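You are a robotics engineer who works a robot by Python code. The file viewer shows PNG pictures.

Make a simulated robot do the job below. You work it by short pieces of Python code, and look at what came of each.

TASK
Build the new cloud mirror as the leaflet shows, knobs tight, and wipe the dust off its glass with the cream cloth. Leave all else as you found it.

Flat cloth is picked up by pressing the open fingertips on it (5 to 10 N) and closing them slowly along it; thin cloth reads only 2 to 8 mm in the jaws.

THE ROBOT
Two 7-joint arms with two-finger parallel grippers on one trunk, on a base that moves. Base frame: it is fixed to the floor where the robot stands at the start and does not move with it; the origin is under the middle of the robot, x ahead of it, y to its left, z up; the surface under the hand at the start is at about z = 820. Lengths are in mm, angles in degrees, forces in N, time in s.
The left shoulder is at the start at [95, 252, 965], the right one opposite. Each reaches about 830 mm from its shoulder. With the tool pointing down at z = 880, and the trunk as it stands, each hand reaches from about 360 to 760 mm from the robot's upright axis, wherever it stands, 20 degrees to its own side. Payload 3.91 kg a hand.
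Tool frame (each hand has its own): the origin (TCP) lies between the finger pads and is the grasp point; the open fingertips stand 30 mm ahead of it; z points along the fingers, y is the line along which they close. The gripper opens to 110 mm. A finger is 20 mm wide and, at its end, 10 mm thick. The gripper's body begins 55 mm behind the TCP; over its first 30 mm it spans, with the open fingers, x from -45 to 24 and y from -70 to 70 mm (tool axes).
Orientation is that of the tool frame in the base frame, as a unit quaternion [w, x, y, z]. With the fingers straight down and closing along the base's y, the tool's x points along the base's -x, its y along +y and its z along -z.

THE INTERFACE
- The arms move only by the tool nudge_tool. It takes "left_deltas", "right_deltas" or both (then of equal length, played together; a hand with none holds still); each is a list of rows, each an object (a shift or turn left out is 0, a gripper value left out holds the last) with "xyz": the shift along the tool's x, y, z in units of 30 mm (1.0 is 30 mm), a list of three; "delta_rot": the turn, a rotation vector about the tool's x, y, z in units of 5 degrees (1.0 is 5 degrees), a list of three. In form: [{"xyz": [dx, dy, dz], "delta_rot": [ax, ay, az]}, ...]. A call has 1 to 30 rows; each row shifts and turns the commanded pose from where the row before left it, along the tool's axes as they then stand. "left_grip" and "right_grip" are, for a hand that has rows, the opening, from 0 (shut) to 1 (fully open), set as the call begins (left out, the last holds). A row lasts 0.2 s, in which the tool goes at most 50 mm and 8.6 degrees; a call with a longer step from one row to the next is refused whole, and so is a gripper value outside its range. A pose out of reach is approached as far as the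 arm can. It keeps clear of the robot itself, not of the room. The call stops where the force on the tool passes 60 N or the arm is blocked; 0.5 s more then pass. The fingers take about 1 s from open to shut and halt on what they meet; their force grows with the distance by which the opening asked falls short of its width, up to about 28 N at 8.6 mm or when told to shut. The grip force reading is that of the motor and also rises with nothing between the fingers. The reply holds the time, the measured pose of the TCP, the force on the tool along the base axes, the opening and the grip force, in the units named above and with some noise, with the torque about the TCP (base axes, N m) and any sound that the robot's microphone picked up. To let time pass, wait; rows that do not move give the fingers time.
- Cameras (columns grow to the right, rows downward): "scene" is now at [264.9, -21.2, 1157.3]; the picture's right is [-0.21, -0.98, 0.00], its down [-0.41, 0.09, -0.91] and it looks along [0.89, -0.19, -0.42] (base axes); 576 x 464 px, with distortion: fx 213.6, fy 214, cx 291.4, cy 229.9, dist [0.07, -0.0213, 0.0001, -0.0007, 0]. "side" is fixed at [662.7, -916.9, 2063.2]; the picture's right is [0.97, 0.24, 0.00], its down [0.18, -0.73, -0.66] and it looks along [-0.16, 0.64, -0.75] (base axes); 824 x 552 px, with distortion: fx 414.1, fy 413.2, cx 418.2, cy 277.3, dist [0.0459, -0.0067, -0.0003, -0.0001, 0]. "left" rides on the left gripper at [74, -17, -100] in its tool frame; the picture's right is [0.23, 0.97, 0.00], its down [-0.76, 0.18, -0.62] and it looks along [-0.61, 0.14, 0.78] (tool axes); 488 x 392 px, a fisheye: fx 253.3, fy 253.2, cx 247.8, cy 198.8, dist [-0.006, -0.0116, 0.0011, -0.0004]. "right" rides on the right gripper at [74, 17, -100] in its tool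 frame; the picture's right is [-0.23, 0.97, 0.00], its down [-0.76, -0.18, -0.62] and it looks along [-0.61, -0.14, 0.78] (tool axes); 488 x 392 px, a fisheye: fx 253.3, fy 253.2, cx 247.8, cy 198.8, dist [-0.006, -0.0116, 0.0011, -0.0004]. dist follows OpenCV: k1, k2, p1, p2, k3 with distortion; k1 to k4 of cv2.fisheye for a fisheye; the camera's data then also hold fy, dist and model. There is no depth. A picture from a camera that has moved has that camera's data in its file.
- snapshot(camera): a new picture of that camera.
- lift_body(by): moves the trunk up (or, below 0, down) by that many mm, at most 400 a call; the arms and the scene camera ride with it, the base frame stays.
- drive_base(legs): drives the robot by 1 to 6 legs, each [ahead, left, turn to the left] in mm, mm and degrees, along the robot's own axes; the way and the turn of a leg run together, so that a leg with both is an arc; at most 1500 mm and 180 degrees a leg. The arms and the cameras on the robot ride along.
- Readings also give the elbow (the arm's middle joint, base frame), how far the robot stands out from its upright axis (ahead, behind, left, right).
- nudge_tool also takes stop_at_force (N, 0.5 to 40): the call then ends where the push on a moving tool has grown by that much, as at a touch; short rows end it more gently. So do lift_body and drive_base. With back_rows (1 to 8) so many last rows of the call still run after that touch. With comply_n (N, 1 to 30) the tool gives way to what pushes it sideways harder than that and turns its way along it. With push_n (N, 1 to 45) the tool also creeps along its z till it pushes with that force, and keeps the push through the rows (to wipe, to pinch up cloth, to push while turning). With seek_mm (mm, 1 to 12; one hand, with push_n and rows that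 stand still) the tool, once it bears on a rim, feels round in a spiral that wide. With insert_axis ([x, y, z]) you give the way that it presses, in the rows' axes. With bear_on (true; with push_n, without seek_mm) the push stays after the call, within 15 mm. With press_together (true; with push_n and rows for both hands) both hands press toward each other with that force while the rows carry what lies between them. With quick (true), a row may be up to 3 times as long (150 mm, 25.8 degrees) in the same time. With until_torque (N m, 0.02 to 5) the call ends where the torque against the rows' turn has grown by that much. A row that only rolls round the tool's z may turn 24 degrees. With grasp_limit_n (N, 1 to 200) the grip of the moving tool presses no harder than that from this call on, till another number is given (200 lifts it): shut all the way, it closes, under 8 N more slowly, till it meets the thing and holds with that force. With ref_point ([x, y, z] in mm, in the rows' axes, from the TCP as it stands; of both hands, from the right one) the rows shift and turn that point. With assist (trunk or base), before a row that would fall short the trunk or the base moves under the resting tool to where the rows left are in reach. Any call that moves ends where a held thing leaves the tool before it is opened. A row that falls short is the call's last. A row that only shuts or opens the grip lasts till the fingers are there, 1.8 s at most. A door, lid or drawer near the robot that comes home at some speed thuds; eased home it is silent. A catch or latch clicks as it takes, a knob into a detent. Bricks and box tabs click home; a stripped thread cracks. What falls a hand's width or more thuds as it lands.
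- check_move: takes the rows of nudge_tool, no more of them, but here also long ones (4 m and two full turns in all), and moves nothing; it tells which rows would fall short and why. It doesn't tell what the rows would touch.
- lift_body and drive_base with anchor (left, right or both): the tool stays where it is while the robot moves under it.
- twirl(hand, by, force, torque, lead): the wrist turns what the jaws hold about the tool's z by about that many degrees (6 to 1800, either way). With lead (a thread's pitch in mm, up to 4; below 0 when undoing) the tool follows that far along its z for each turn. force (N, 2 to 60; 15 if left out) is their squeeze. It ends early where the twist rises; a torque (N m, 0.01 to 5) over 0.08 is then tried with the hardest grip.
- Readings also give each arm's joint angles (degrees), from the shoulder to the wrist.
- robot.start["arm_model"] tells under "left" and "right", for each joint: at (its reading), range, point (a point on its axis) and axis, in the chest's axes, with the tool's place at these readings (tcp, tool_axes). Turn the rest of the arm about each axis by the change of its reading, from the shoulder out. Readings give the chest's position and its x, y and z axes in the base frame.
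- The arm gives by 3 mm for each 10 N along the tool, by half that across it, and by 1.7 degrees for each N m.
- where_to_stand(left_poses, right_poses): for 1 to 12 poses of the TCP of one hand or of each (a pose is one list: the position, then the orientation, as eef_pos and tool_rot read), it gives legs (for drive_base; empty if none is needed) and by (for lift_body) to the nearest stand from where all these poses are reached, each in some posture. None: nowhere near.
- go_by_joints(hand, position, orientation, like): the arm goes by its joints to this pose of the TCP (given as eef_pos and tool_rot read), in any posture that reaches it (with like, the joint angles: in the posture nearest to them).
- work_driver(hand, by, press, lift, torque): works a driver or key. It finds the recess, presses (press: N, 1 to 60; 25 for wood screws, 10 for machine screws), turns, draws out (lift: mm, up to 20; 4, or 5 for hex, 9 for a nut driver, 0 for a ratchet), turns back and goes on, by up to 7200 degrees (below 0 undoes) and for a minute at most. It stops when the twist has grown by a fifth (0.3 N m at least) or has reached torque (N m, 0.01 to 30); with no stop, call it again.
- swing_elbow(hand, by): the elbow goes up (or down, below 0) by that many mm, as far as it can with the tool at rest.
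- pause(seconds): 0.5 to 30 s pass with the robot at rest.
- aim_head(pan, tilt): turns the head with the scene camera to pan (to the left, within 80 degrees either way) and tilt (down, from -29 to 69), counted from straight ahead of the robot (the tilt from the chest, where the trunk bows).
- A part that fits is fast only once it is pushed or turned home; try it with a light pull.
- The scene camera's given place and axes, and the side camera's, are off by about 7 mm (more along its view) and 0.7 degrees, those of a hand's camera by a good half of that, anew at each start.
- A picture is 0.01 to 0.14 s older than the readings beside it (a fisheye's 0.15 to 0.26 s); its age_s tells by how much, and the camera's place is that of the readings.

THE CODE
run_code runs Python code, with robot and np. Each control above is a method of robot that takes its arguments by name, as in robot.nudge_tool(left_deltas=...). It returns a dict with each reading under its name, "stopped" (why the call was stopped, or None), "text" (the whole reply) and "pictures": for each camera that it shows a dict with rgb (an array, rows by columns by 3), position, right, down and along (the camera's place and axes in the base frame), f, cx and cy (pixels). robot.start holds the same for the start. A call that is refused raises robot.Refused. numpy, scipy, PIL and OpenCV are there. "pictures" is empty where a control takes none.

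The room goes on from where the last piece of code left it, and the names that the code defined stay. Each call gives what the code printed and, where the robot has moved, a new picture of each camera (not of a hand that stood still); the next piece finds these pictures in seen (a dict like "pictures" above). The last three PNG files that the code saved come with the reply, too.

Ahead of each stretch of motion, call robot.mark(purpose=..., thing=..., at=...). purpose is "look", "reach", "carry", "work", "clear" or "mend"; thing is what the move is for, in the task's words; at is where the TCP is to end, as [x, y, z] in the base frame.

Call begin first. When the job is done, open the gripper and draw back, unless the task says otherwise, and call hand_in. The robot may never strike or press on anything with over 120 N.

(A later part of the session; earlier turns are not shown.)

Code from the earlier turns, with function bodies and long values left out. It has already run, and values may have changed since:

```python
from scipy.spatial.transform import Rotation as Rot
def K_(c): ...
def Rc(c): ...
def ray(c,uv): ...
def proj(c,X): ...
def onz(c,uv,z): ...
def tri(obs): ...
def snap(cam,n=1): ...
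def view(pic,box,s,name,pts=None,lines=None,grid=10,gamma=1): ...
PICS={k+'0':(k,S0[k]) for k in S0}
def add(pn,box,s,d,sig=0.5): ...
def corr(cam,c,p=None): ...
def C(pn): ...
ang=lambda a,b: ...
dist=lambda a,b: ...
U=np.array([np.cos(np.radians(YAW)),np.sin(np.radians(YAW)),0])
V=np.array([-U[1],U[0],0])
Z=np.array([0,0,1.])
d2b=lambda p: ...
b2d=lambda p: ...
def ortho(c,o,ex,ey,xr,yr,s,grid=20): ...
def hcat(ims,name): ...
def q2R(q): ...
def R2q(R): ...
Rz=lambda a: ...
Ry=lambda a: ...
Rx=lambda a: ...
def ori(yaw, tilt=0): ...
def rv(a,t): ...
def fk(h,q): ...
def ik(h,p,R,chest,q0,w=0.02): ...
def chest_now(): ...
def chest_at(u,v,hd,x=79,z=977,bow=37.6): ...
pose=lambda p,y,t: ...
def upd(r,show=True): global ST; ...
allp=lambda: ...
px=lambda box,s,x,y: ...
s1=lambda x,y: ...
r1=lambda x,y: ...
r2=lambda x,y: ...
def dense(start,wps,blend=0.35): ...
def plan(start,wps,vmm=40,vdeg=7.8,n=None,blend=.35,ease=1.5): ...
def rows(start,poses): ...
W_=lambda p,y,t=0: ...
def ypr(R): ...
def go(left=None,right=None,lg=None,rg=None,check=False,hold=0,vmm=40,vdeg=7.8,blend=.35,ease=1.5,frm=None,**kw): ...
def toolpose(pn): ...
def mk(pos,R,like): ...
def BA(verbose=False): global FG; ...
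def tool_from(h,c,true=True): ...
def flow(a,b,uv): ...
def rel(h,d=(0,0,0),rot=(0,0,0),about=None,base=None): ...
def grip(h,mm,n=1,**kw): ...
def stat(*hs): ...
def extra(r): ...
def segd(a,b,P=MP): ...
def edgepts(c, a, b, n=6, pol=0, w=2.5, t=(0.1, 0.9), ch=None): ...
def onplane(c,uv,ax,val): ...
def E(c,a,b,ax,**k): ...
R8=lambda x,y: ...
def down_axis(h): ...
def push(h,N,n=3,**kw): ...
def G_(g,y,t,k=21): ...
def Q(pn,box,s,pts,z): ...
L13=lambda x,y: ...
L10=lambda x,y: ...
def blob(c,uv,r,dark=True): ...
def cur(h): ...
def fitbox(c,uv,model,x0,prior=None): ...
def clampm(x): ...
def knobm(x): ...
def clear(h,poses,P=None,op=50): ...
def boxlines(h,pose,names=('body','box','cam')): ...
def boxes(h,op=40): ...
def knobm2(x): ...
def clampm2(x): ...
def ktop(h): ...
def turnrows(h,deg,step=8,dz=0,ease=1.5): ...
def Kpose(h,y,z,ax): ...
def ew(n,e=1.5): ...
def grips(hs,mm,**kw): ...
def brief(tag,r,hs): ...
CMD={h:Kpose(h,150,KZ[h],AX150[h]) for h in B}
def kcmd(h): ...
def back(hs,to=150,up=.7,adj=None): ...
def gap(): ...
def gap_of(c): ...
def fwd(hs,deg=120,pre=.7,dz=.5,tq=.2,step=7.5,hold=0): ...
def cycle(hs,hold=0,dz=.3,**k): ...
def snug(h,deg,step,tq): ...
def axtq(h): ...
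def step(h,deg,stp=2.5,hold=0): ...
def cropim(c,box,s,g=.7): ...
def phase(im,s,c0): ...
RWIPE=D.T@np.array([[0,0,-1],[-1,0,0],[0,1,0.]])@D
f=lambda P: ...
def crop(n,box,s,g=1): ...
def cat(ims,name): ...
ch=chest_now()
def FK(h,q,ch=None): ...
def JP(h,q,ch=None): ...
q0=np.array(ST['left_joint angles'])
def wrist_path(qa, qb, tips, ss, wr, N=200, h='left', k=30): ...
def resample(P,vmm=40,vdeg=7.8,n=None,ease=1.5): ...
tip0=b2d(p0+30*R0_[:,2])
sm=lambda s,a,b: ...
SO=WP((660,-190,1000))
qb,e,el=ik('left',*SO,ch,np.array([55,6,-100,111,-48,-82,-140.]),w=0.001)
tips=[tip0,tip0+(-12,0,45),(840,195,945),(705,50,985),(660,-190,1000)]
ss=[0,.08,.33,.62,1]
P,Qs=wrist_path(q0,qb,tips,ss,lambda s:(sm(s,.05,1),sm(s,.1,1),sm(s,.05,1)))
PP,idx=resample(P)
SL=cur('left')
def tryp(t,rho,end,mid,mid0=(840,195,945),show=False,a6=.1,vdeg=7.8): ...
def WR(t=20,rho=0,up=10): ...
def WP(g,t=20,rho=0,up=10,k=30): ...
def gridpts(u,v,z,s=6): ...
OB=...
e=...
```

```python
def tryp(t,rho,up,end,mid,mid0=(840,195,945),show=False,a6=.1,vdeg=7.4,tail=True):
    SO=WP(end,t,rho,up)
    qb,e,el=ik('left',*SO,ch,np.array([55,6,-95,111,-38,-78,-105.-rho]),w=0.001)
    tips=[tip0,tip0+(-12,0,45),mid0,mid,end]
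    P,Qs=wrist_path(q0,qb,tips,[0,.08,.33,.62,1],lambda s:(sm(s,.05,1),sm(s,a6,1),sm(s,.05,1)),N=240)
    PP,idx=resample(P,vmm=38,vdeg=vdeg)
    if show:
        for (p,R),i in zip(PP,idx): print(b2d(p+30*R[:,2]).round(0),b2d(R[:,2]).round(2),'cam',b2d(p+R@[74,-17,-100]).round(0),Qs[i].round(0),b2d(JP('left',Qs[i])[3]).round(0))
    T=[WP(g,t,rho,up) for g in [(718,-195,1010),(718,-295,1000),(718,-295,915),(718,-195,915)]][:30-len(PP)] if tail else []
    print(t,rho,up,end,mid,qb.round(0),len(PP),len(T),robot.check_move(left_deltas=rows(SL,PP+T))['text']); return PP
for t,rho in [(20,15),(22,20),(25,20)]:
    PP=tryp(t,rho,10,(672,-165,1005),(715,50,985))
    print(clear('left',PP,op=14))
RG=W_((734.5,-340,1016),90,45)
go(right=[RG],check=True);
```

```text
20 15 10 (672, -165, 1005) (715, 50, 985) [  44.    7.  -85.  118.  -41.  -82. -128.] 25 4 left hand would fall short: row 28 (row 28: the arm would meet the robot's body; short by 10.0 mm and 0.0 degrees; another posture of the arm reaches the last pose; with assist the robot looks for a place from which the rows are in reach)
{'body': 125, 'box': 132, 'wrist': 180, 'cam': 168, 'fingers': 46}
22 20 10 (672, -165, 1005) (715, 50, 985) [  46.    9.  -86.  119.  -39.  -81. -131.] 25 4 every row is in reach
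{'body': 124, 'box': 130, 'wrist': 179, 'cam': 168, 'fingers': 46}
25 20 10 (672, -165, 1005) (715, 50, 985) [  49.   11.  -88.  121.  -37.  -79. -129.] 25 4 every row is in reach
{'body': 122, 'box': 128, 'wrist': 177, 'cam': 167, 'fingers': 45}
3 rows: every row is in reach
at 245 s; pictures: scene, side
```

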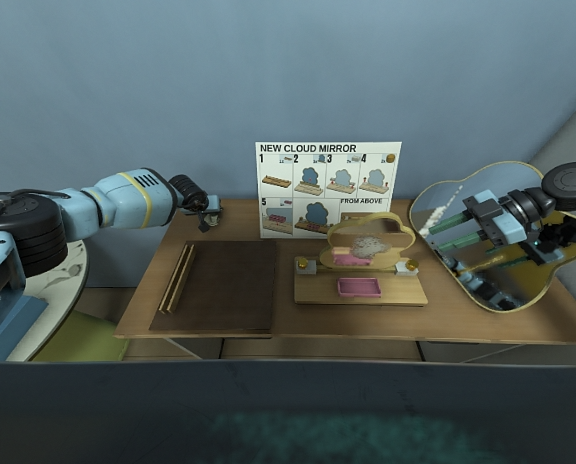

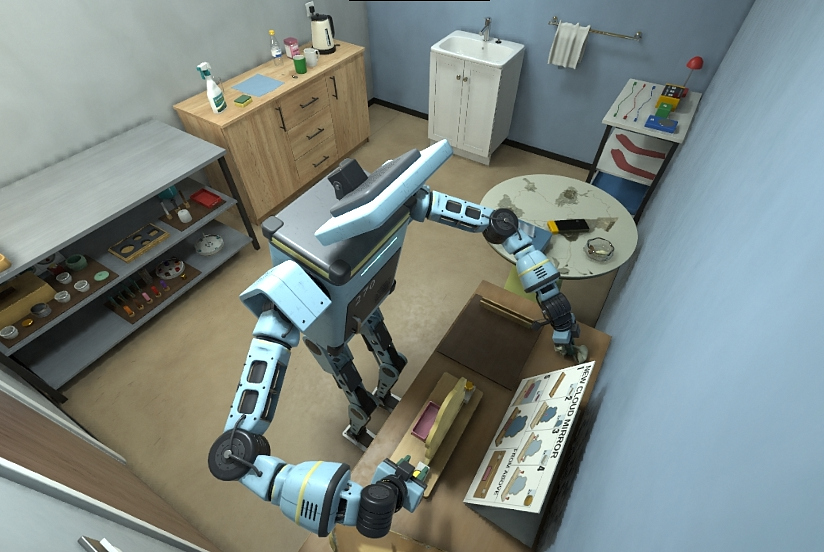

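```python
PP=tryp(25,20,10,(672,-165,1005),(715,50,985),show=True,tail=False)
PATH_OUT=[SL]+PP
robot.mark(purpose='carry',thing='cream cloth',at=PP[-1][0].round().tolist())
r=upd(robot.nudge_tool(left_deltas=rows(cur('left'),PP)+[{'xyz':[0,0,0]}]*2),False); extra(r); stat('left','right'); CMD['left']=PP[-1]
print('target',b2d(PP[-1][0]).round(1))
for cam in ['left','scene','side','right']:
    PICS[cam+'34']=(cam,snap(cam,4))
view(C('left34'),(0,0,488,392),2,'a.png',grid=0,gamma=.8)
view(C('right34'),(0,0,488,392),2,'b.png',grid=0,gamma=.8)
cat([crop('scene34',(260,185,460,335),5),crop('side34',(370,360,520,510),5)],'c.png')
```

```text
[964. 247. 848.] [ 0.49  0.02 -0.87] cam [838. 219. 927.] [  91.   32. -108.   60. -108.   40. -131.] [ 599.  347. 1174.]
[951. 246. 881.] [ 0.5  -0.05 -0.86] cam [823. 228. 959.] [  93.   39. -107.   69. -108.   40. -131.] [ 583.  378. 1192.]
[924. 238. 906.] [ 0.51 -0.16 -0.85] cam [795. 232. 983.] [  95.   46. -106.   80. -105.   39. -131.] [ 559.  412. 1203.]
[898. 227. 920.] [ 0.51 -0.27 -0.81] cam [768. 233. 996.] [  95.   52. -104.   87. -103.   35. -131.] [ 537.  435. 1206.]
[876. 216. 930.] [ 0.52 -0.37 -0.77] cam [ 745.  231. 1003.] [  94.   56. -104.   93. -100.   31. -131.] [ 517.  453. 1206.]
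[854. 203. 939.] [ 0.53 -0.46 -0.71] cam [ 722.  227. 1009.] [  93.   60. -103.   98.  -96.   25. -131.] [ 497.  467. 1204.]
[836. 192. 947.] [ 0.55 -0.54 -0.64] cam [ 703.  222. 1012.] [  90.   63. -102.  102.  -93.   20. -131.] [ 481.  476. 1201.]
[820. 180. 953.] [ 0.56 -0.6  -0.57] cam [ 687.  214. 1014.] [  88.   65. -101.  105.  -89.   14. -131.] [ 468.  483. 1197.]
[803. 166. 958.] [ 0.57 -0.65 -0.5 ] cam [ 669.  204. 1016.] [  85.   67. -100.  109.  -86.    8. -131.] [ 457.  488. 1192.]
[788. 152. 963.] [ 0.59 -0.68 -0.43] cam [ 654.  192. 1018.] [  82.   68. -100.  112.  -83.    3. -131.] [ 450.  490. 1186.]
[771. 135. 968.] [ 0.6  -0.71 -0.35] cam [ 636.  177. 1020.] [  79.   69.  -99.  115.  -79.   -3. -130.] [ 444.  492. 1179.]
[757. 119. 972.] [ 0.62 -0.73 -0.29] cam [ 622.  162. 1023.] [  76.   68.  -99.  118.  -76.   -9. -130.] [ 442.  491. 1171.]
[744. 102. 976.] [ 0.64 -0.73 -0.23] cam [ 609.  145. 1026.] [  72.   68.  -98.  120.  -72.  -15. -130.] [ 442.  488. 1162.]
[733.  85. 979.] [ 0.67 -0.73 -0.17] cam [ 598.  128. 1030.] [  69.   66.  -97.  123.  -69.  -21. -130.] [ 444.  484. 1150.]
[723.  69. 982.] [ 0.69 -0.71 -0.12] cam [ 589.  111. 1034.] [  66.   64.  -97.  125.  -66.  -26. -130.] [ 448.  478. 1137.]
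[716.  53. 985.] [ 0.72 -0.69 -0.09] cam [ 582.   94. 1039.] [  63.   61.  -96.  126.  -63.  -32. -130.] [ 453.  469. 1122.]
[711.  37. 987.] [ 0.75 -0.65 -0.06] cam [ 577.   77. 1044.] [  61.   58.  -95.  128.  -59.  -38. -130.] [ 460.  458. 1107.]
[705.  19. 989.] [ 0.79 -0.62 -0.04] cam [ 573.   57. 1051.] [  58.   54.  -95.  129.  -56.  -44. -130.] [ 468.  443. 1088.]
[699.   1. 992.] [ 0.81 -0.58 -0.04] cam [ 569.   38. 1058.] [  56.   49.  -94.  130.  -53.  -50. -130.] [ 476.  426. 1070.]
[693. -22. 995.] [ 0.84 -0.53 -0.05] cam [ 566.   14. 1067.] [  54.   44.  -93.  131.  -49.  -57. -130.] [ 485.  401. 1048.]
[687. -46. 998.] [ 0.86 -0.5  -0.07] cam [ 563.   -9. 1076.] [  53.   38.  -92.  131.  -45.  -63. -130.] [ 494.  372. 1029.]
[ 680.  -76. 1001.] [ 0.88 -0.46 -0.1 ] cam [ 562.  -40. 1086.] [  52.   30.  -91.  130.  -42.  -70. -129.] [ 504.  333. 1008.]
[ 675. -110. 1003.] [ 0.89 -0.43 -0.14] cam [ 562.  -73. 1095.] [  51.   22.  -90.  127.  -39.  -76. -129.] [510. 289. 992.]
[ 672. -147. 1005.] [ 0.89 -0.42 -0.17] cam [ 563. -108. 1101.] [  50.   14.  -88.  123.  -37.  -79. -129.] [512. 245. 981.]
[ 672. -165. 1005.] [ 0.89 -0.42 -0.17] cam [ 564. -125. 1102.] [  49.   11.  -88.  121.  -37.  -79. -129.] [511. 226. 977.]
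25 20 10 (672, -165, 1005) (715, 50, 985) [  49.   11.  -88.  121.  -37.  -79. -129.] 25 0 every row is in reach
t 250.7 stopped: None {'left_mean force': [0.32, -0.4, -0.73], 'right_mean force': [-0.38, -0.12, 0.12], "left joints allow a turn about the tool's z of": [110.0, -120.0]}
left uvz [ 647.1 -153.9 1010.2] (read [ 647.3 -154.  1010.6] ) ypr [ 91.28 -67.59 -61.93] F [-0.2 -0.3 -0.3] T [ 0.13 -0.08  0.  ] open 12.5 22.1 q [  54.   10.  -92.  120.  -34.  -82. -125.] elbow [535. 223. 996.]
right uvz [ 734.7 -409.4 1009.5] (read [ 735.  -408.9 1009.1] ) ypr [89.98 44.77  0.03] F [-0.  -0.5 -0.4] T [-0.03  0.01 -0.02] open 39.9 0.0 q [ 56.  67. -46.  91. 117. -78. -77.] elbow [ 436. -609. 1146.]
target [ 645.2 -152.5 1010.2]
at 252 s; pictures: scene, left, side, a.png, b.png, c.png
```

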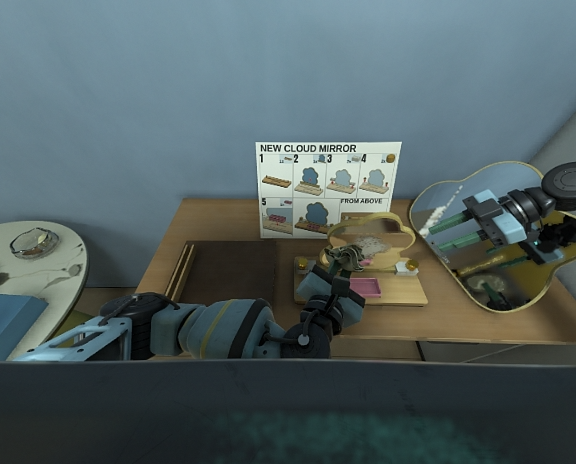

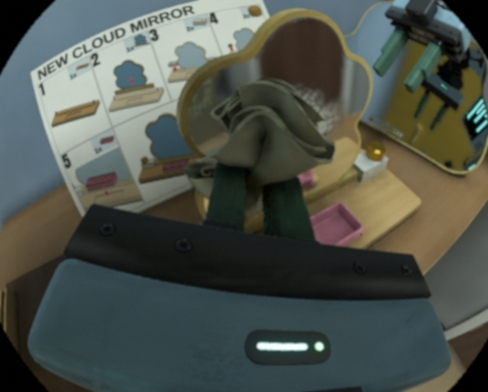

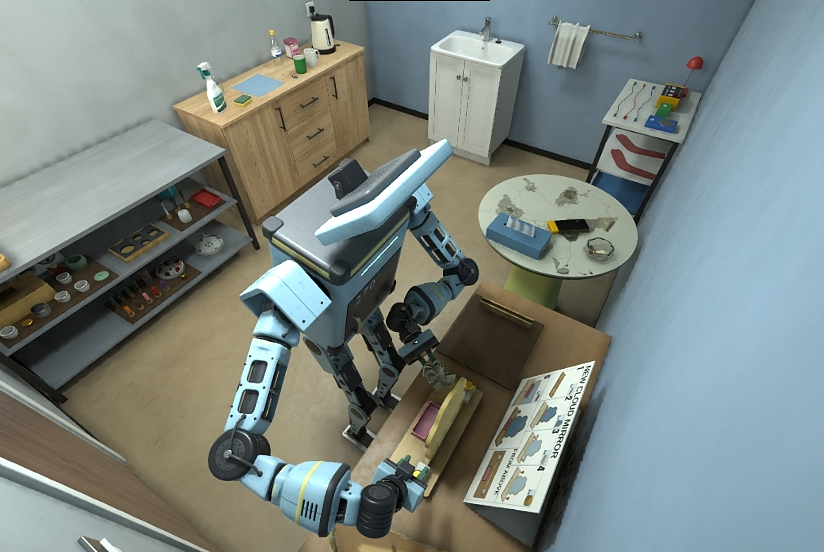

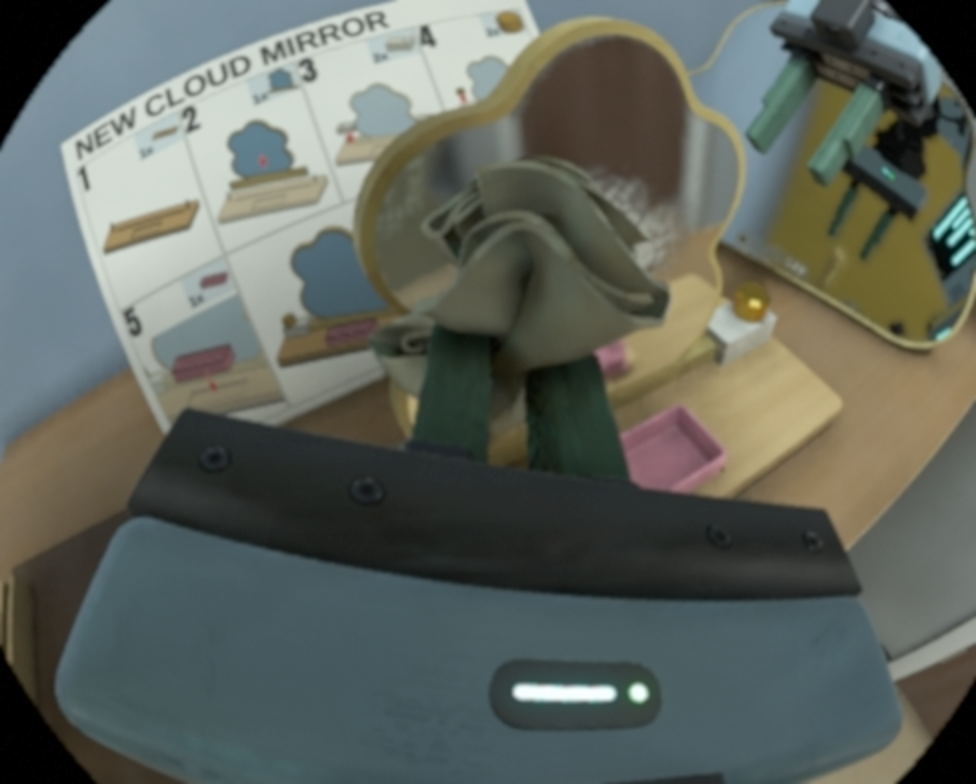

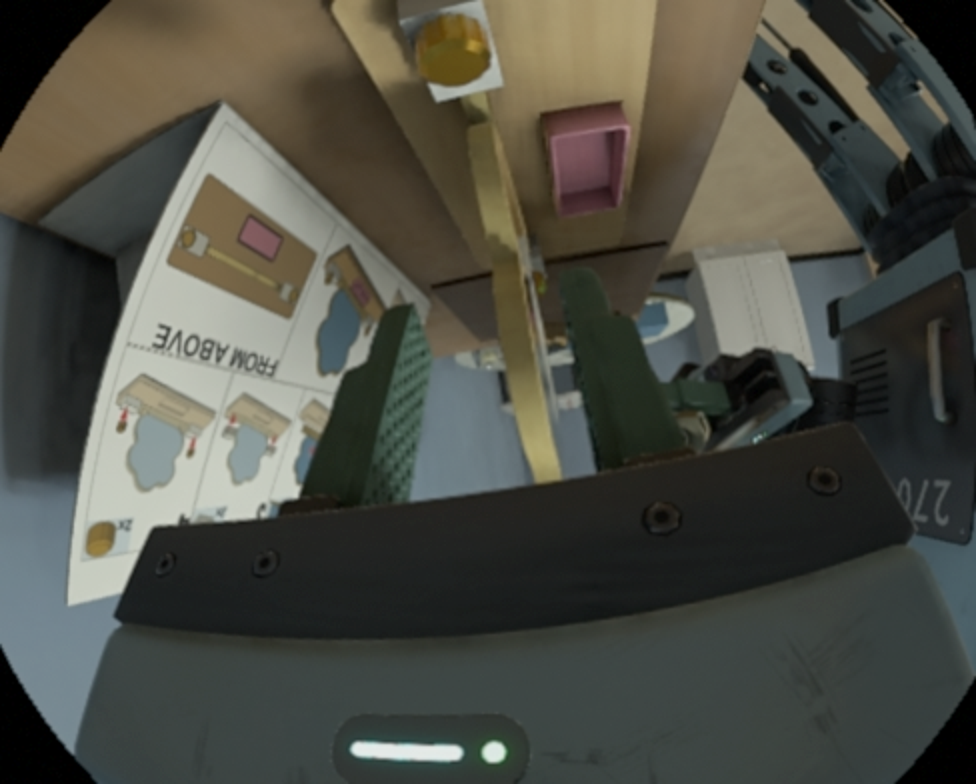

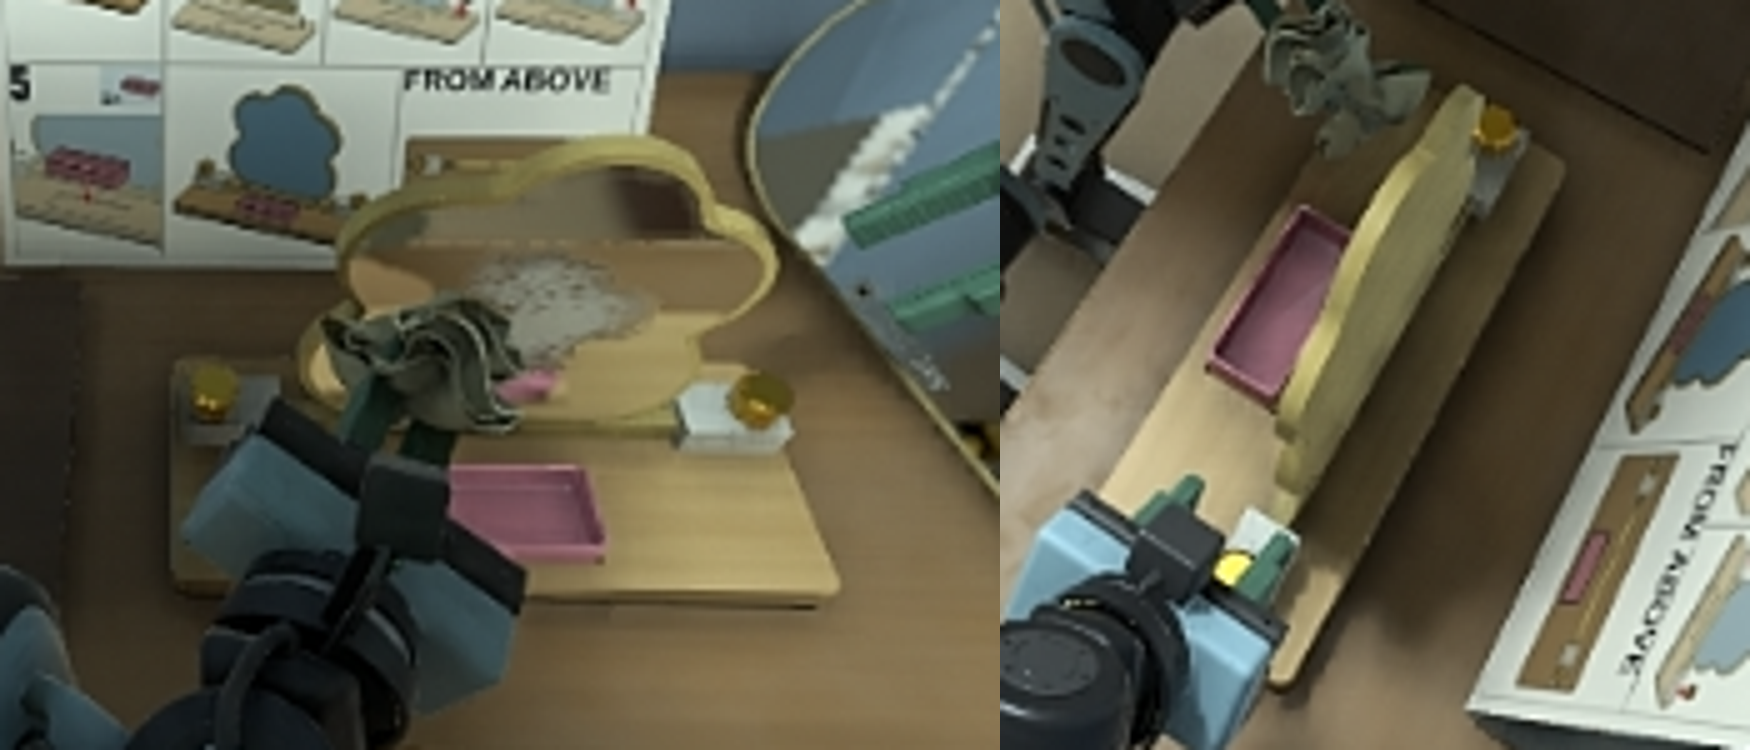

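```python
robot.mark(purpose='reach',thing='new cloud mirror',at=RG[0].round().tolist())
go(right=[RG],hold=2,vmm=25)
for cam in ['right','left']:
    PICS[cam+'35']=(cam,snap(cam,4))
edge=[(-340,975),(-340,990),(-335,1004),(-322,1020),(-305,1032)]
view(C('right35'),(150,60,370,270),5,'a.png',grid=0,gamma=.8,lines=[[d2b((u,v,z)) for v,z in edge] for u in (728.5,740.5)])
view(C('left35'),(290,0,488,170),5,'b.png',grid=0,gamma=.8,lines=[[d2b((u,v,z)) for v,z in edge] for u in (728.5,)])
```

```text
4 rows t 252.9 stopped: None {'left_mean force': [-0.07, -0.54, -0.59], 'right_mean force': [-0.1, 0.35, 0.14], "right joints allow a turn about the tool's z of": [240.0, -110.0]}
right uvz [ 735.6 -339.6 1017.5] (read [ 735.7 -339.9 1017.1] ) ypr [90.13 44.67  0.01] F [ 0.8 -0.5 -0.4] T [-0.04  0.01 -0.02] open 39.9 0.0 q [ 57.  62. -47.  99. 112. -74. -66.] elbow [ 452. -596. 1138.]
at 253 s; pictures: scene, right, side, a.png, b.png
```

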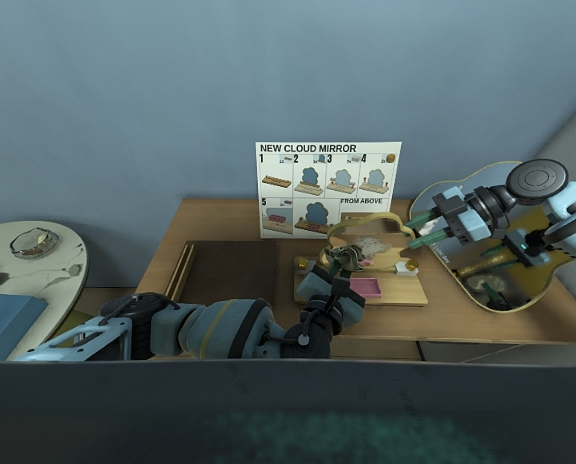

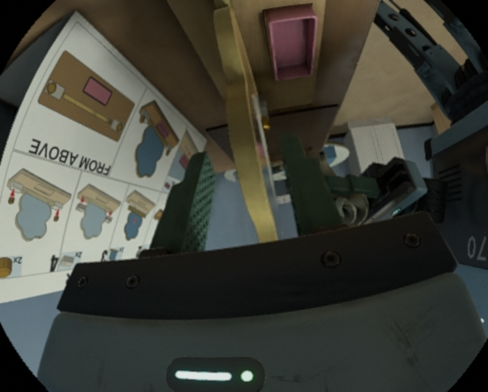

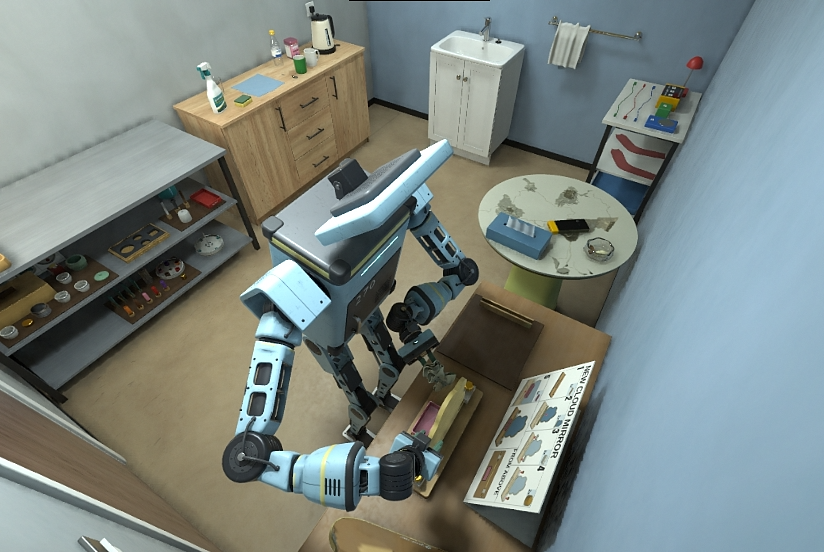

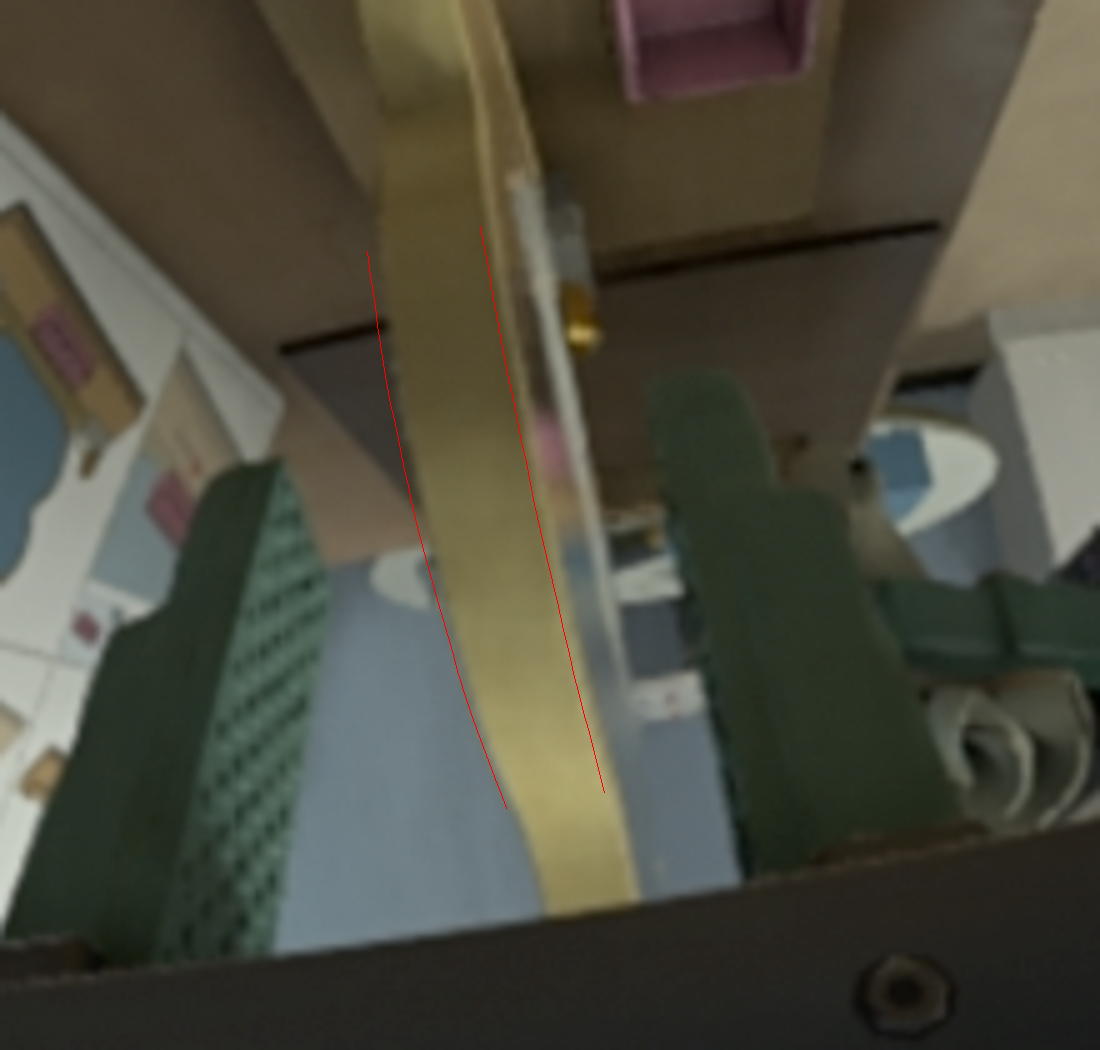

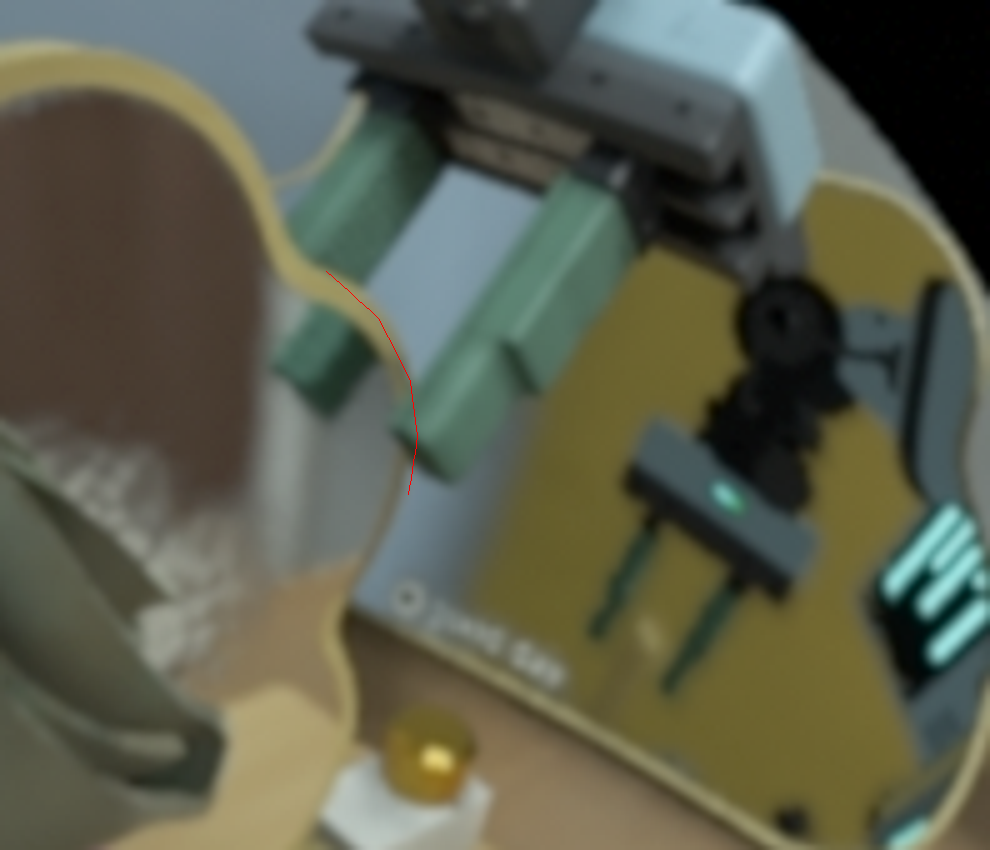

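```python
tg=rel('right',(-2.2,0,0))
r=upd(robot.nudge_tool(right_deltas=rows(cur('right'),[tg])+[{'xyz':[0,0,0]}]*3,right_grip=0,grasp_limit_n=22),False); extra(r); stat('right')
for cam in ['right','left','scene','side']:
    PICS[cam+'36']=(cam,snap(cam,4))
view(C('right36'),(150,60,440,270),4,'a.png',grid=0,gamma=.7)
cat([crop('scene36',(310,225,400,295),10,.8),crop('side36',(405,345,475,415),10,.8)],'c.png')
```

```text
t 254.1 stopped: None {'left_mean force': [-0.11, 0.14, -0.19], 'right_mean force': [0.18, -0.04, 0.03], "right joints allow a turn about the tool's z of": [240.0, -110.0]}
right uvz [ 733.3 -339.6 1018. ] (read [ 734.2 -339.5 1017.7] ) ypr [89.93 45.18  0.13] F [-0.5  0.   0. ] T [ 0.   -0.01  0.03] open 11.9 23.0 q [ 57.  63. -46.  99. 112. -74. -66.] elbow [ 449. -597. 1137.]
at 254 s; pictures: scene, right, side, a.png, c.png
```

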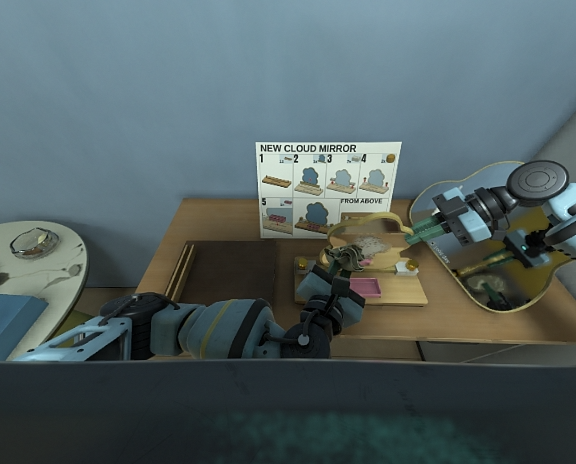

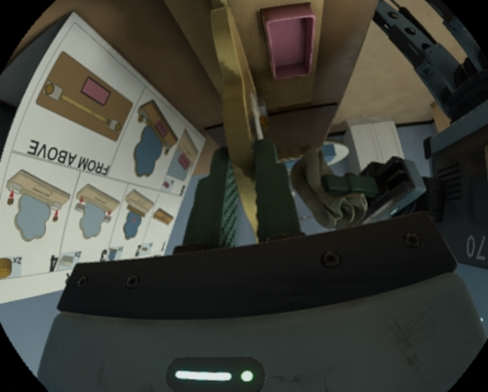

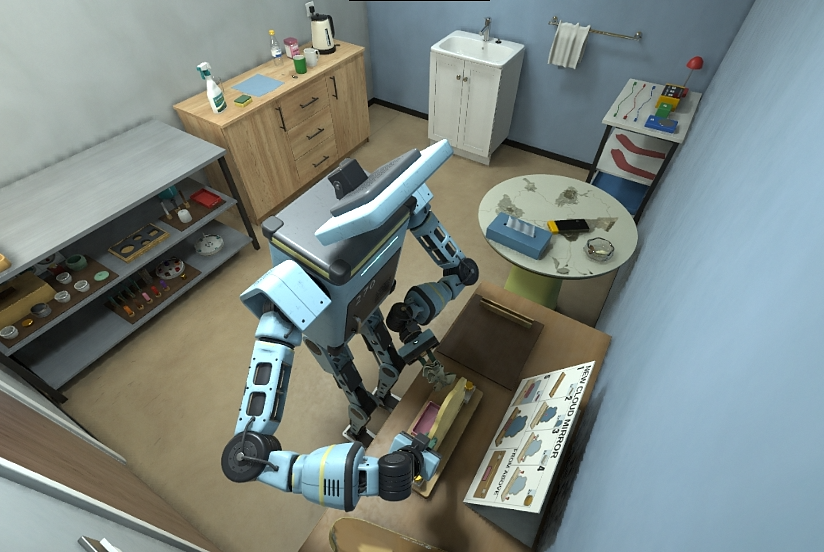

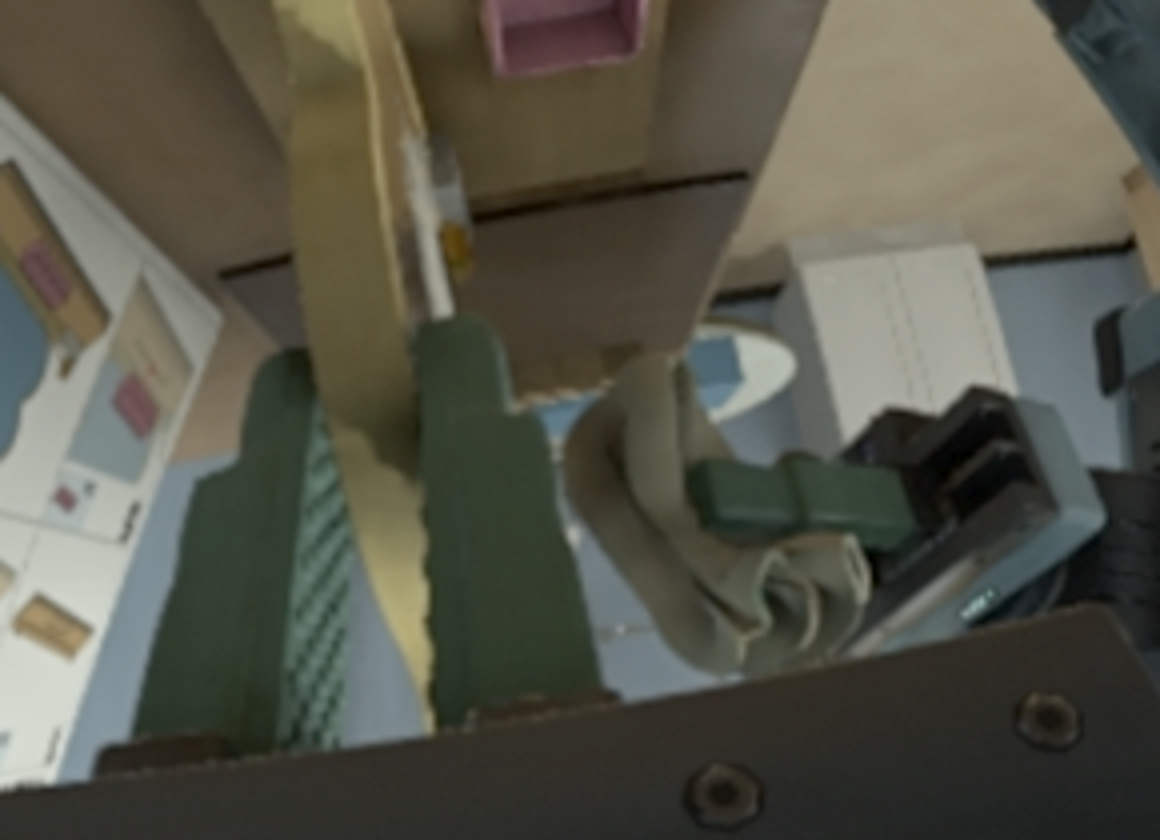

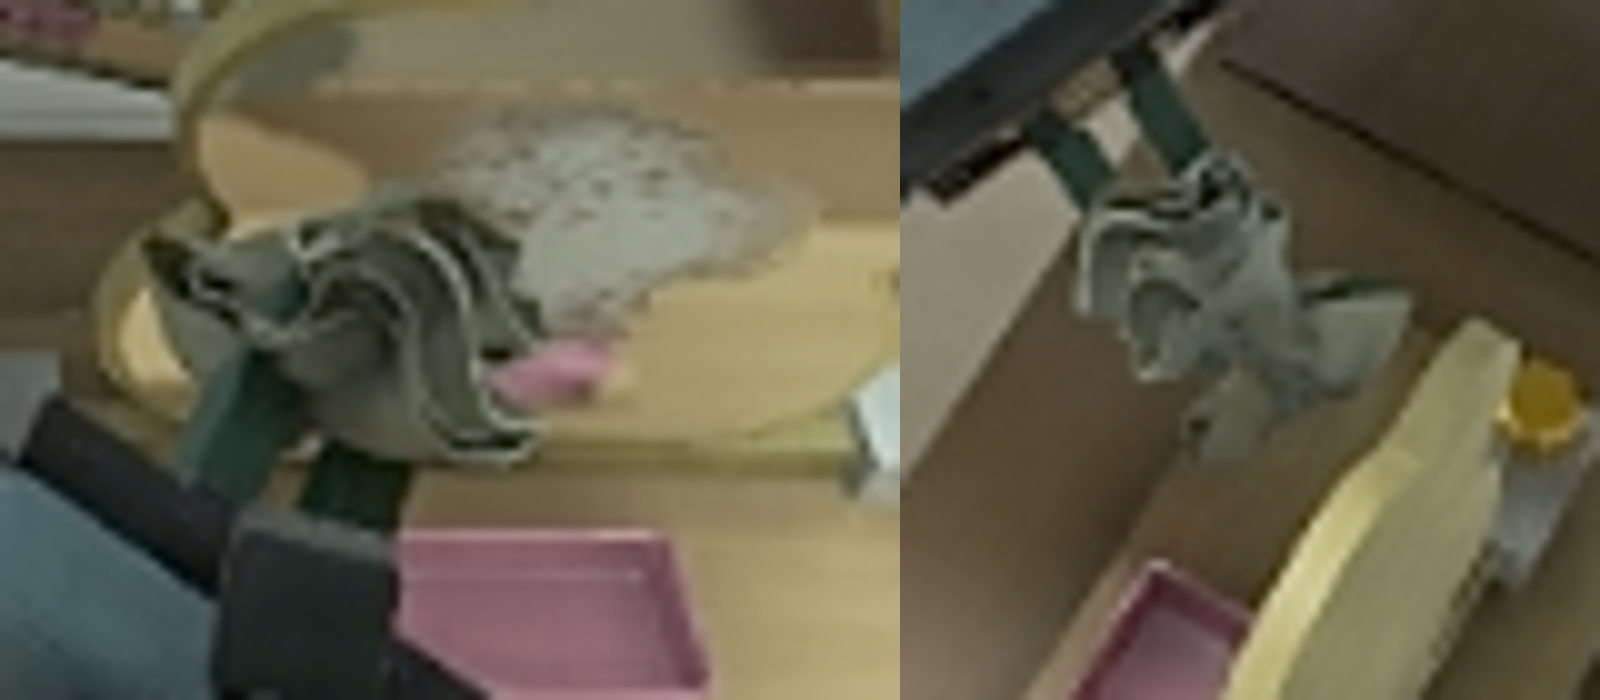

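```python
WW=lambda g:WP(g,25,20,10)
def tipnow(): 
    p,R=cur('left'); return b2d(p+30*R[:,2])
robot.mark(purpose='work',thing='dust on the glass of the new cloud mirror',at=WW((715,-205,1008))[0].round().tolist())
go(left=[WW((678,-192,1007)),WW((694,-205,1008))],vmm=25)
go(left=[WW((720,-205,1008))],vmm=5,stop_at_force=3,ease=0)
print('tip',tipnow().round(1)); stat('right')
for cam in ['right','left','scene','side']:
    PICS[cam+'37']=(cam,snap(cam,4))
view(C('right37'),(150,60,440,270),4,'a.png',grid=0,gamma=.7)
cat([crop('scene37',(320,205,420,295),9,.8),crop('side37',(405,345,485,425),10,.8)],'c.png')
```

```text
3 rows t 255.0 stopped: None {"left joints allow a turn about the tool's z of": [100.0, -110.0]}
left uvz [ 668.3 -191.9 1012. ] (read [ 668.  -191.8 1012. ] ) ypr [ 90.97 -67.78 -62.34] F [ 1.1 -0.6 -0.3] T [ 0.08 -0.07 -0.01] open 12.5 22.3 q [  55.    4.  -90.  112.  -32.  -80. -125.] elbow [541. 188. 999.]
5 rows t 256.7 stopped: stopped in row 5 (left hand): the force on the tool changed by as much as was asked; the commanded pose now lies on the row's line, as far along as the tool got {"left joints allow a turn about the tool's z of": [100.0, -110.0], 'stopped in row 5 (left hand)': "the force on the tool changed by as much as was asked; the commanded pose now lies on the row's line, as far along as the tool got"}
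left uvz [ 687.2 -193.  1013.9] (read [ 686.9 -192.9 1013.2] ) ypr [ 91.08 -67.88 -62.18] F [-1.   0.1 -0.4] T [ 0.1   0.01 -0.03] open 12.5 22.0 q [  57.    5.  -89.  110.  -31.  -77. -124.] elbow [ 549.  189. 1006.]
tip [ 714.  -205.4 1008.6]
right uvz [ 733.6 -339.7 1018. ] (read [ 734.5 -339.5 1017.7] ) ypr [89.86 45.21  0.24] F [ 0.9 -0.5 -0.3] T [-0.    0.08  0.  ] open 11.9 23.3 q [ 57.  62. -46.  99. 112. -74. -66.] elbow [ 449. -597. 1137.]
at 257 s; pictures: scene, left, side, a.png, c.png
```

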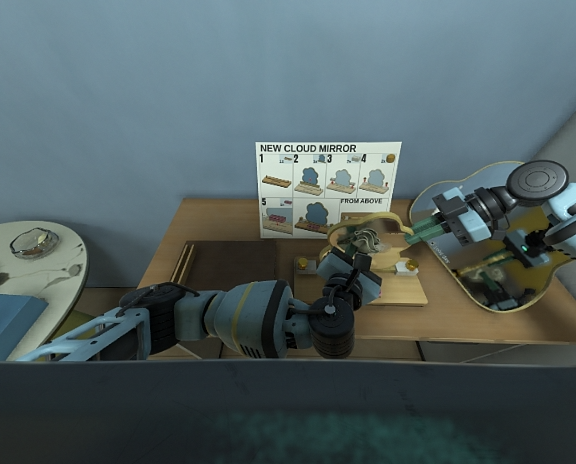

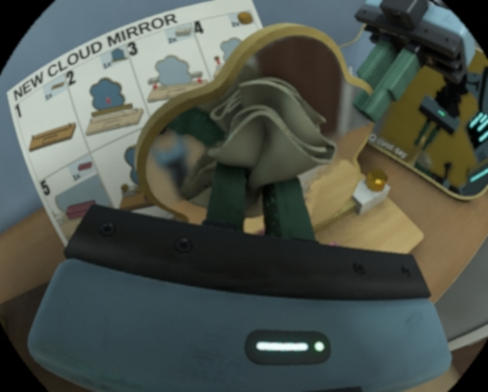

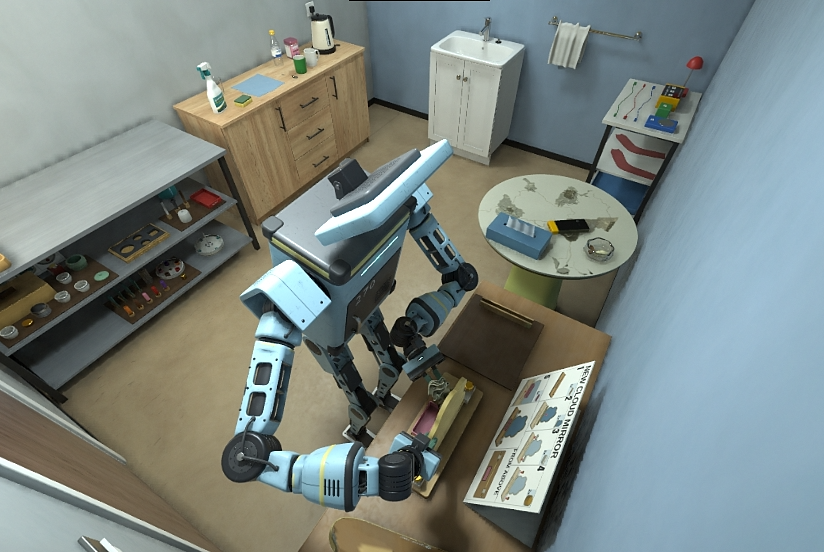

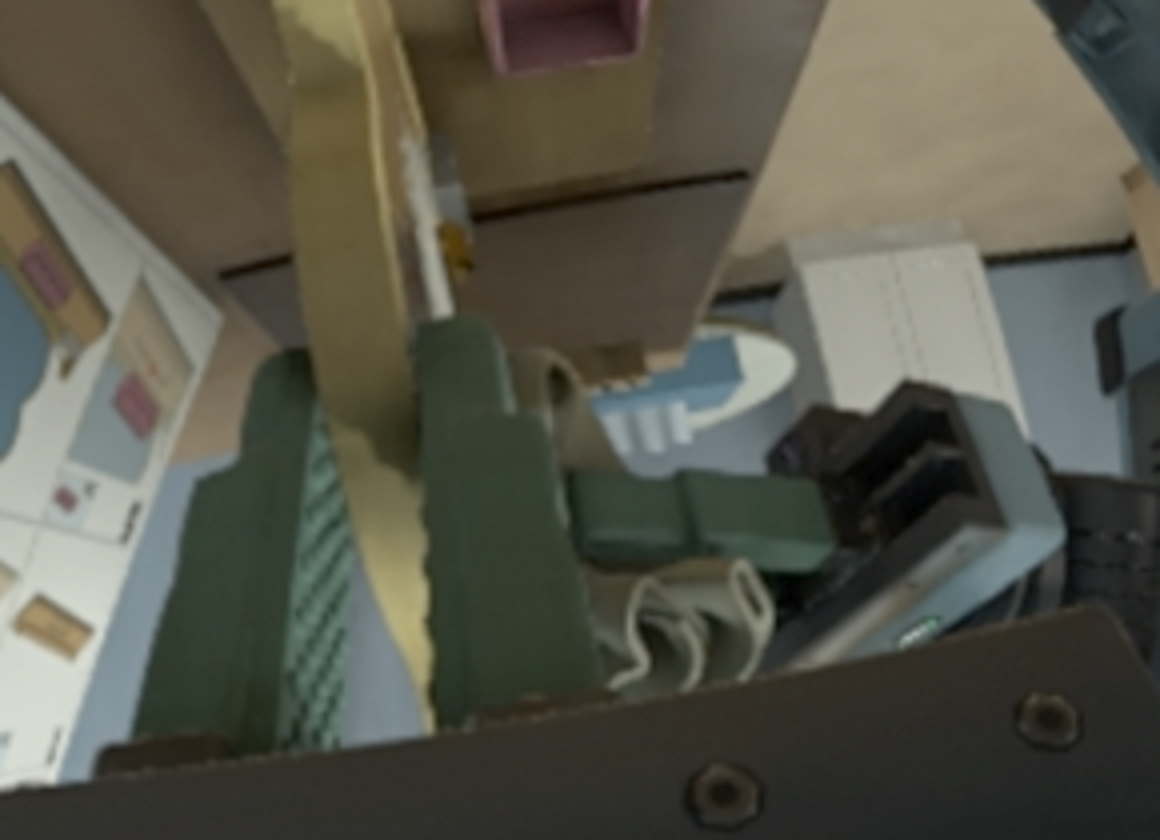

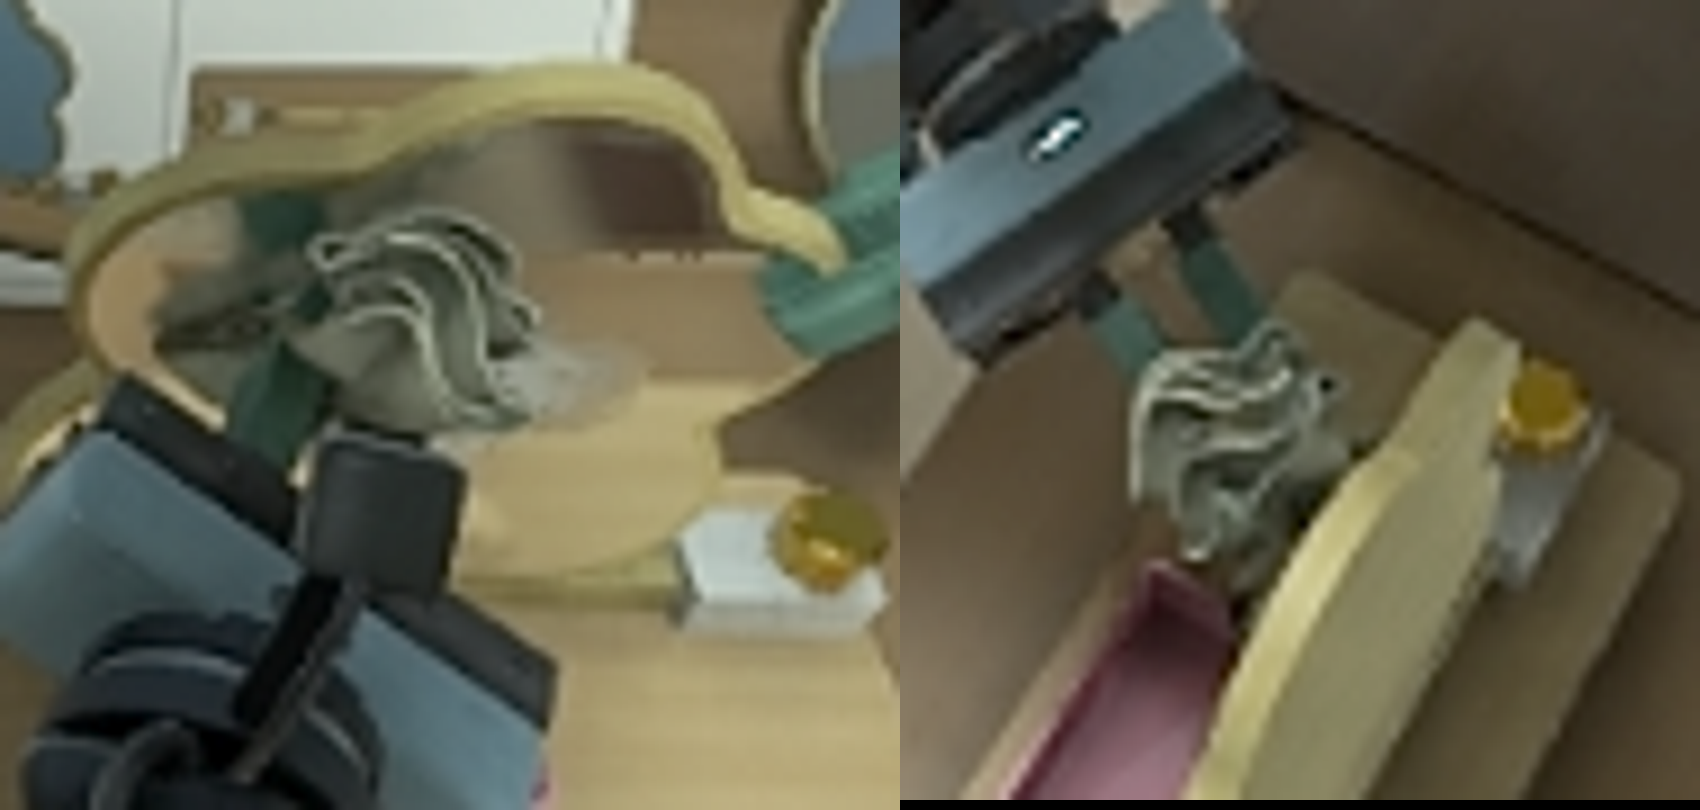

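```python
def wipe(pts,N=4,vmm=20,pre=0,check=False,post=0):
    t=tipnow(); S=cur('left'); R=WR(25,20,10)
    wp=[WW((t[0],v,z)) for v,z in pts]
    A=[{'xyz':[0,0,0]}]*pre+rows(S,plan(S,wp,vmm,7.8,None,.45,1.0))+[{'xyz':[0,0,0]}]*post
    if check: print(len(A),robot.check_move(left_deltas=A)['text']); return
    r=upd(robot.nudge_tool(left_deltas=A,push_n=N,insert_axis=(S[1].T@U).tolist()),False); extra(r); stat('left','right'); print('tip',tipnow().round(1))
pts=[(-270,1010),(-284,988),(-200,988),(-200,967),(-298,967)]
wipe(pts,pre=1,check=True)
wipe(pts,pre=1)
def looks(i):
    for cam in ['right','left','scene','side']:
        PICS[cam+str(i)]=(cam,snap(cam,5))
    ortho(C('scene%d'%i),d2b((728,0,0)),V,Z,(-100,-370),(1090,840),4).save('a.png')
    view(C('left%d'%i),(60,0,440,260),3,'b.png',grid=0,gamma=.7)
looks(38)
```

```text
16 every row is in reach
t 260.4 stopped: None {"left joints allow a turn about the tool's z of": [80.0, -30.0]}
left uvz [ 690.5 -285.1  971.1] (read [ 690.8 -284.9  970.1] ) ypr [ 89.96 -67.69 -63.35] F [-3.8  1.  -0.3] T [ 0.05  0.04 -0.02] open 12.5 23.0 q [  54.  -11.  -91.   86.  -36.  -71. -118.] elbow [ 522.  103. 1002.]
right uvz [ 733.7 -339.7 1018.1] (read [ 734.6 -339.5 1017.7] ) ypr [89.81 45.19  0.27] F [ 1.9 -1.7 -2.1] T [-0.03  0.1   0.04] open 11.9 23.3 q [ 57.  62. -46.  99. 112. -74. -66.] elbow [ 448. -596. 1134.]
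tip [ 717.3 -297.5  966. ]
at 260 s; pictures: scene, left, side, a.png, b.png
```

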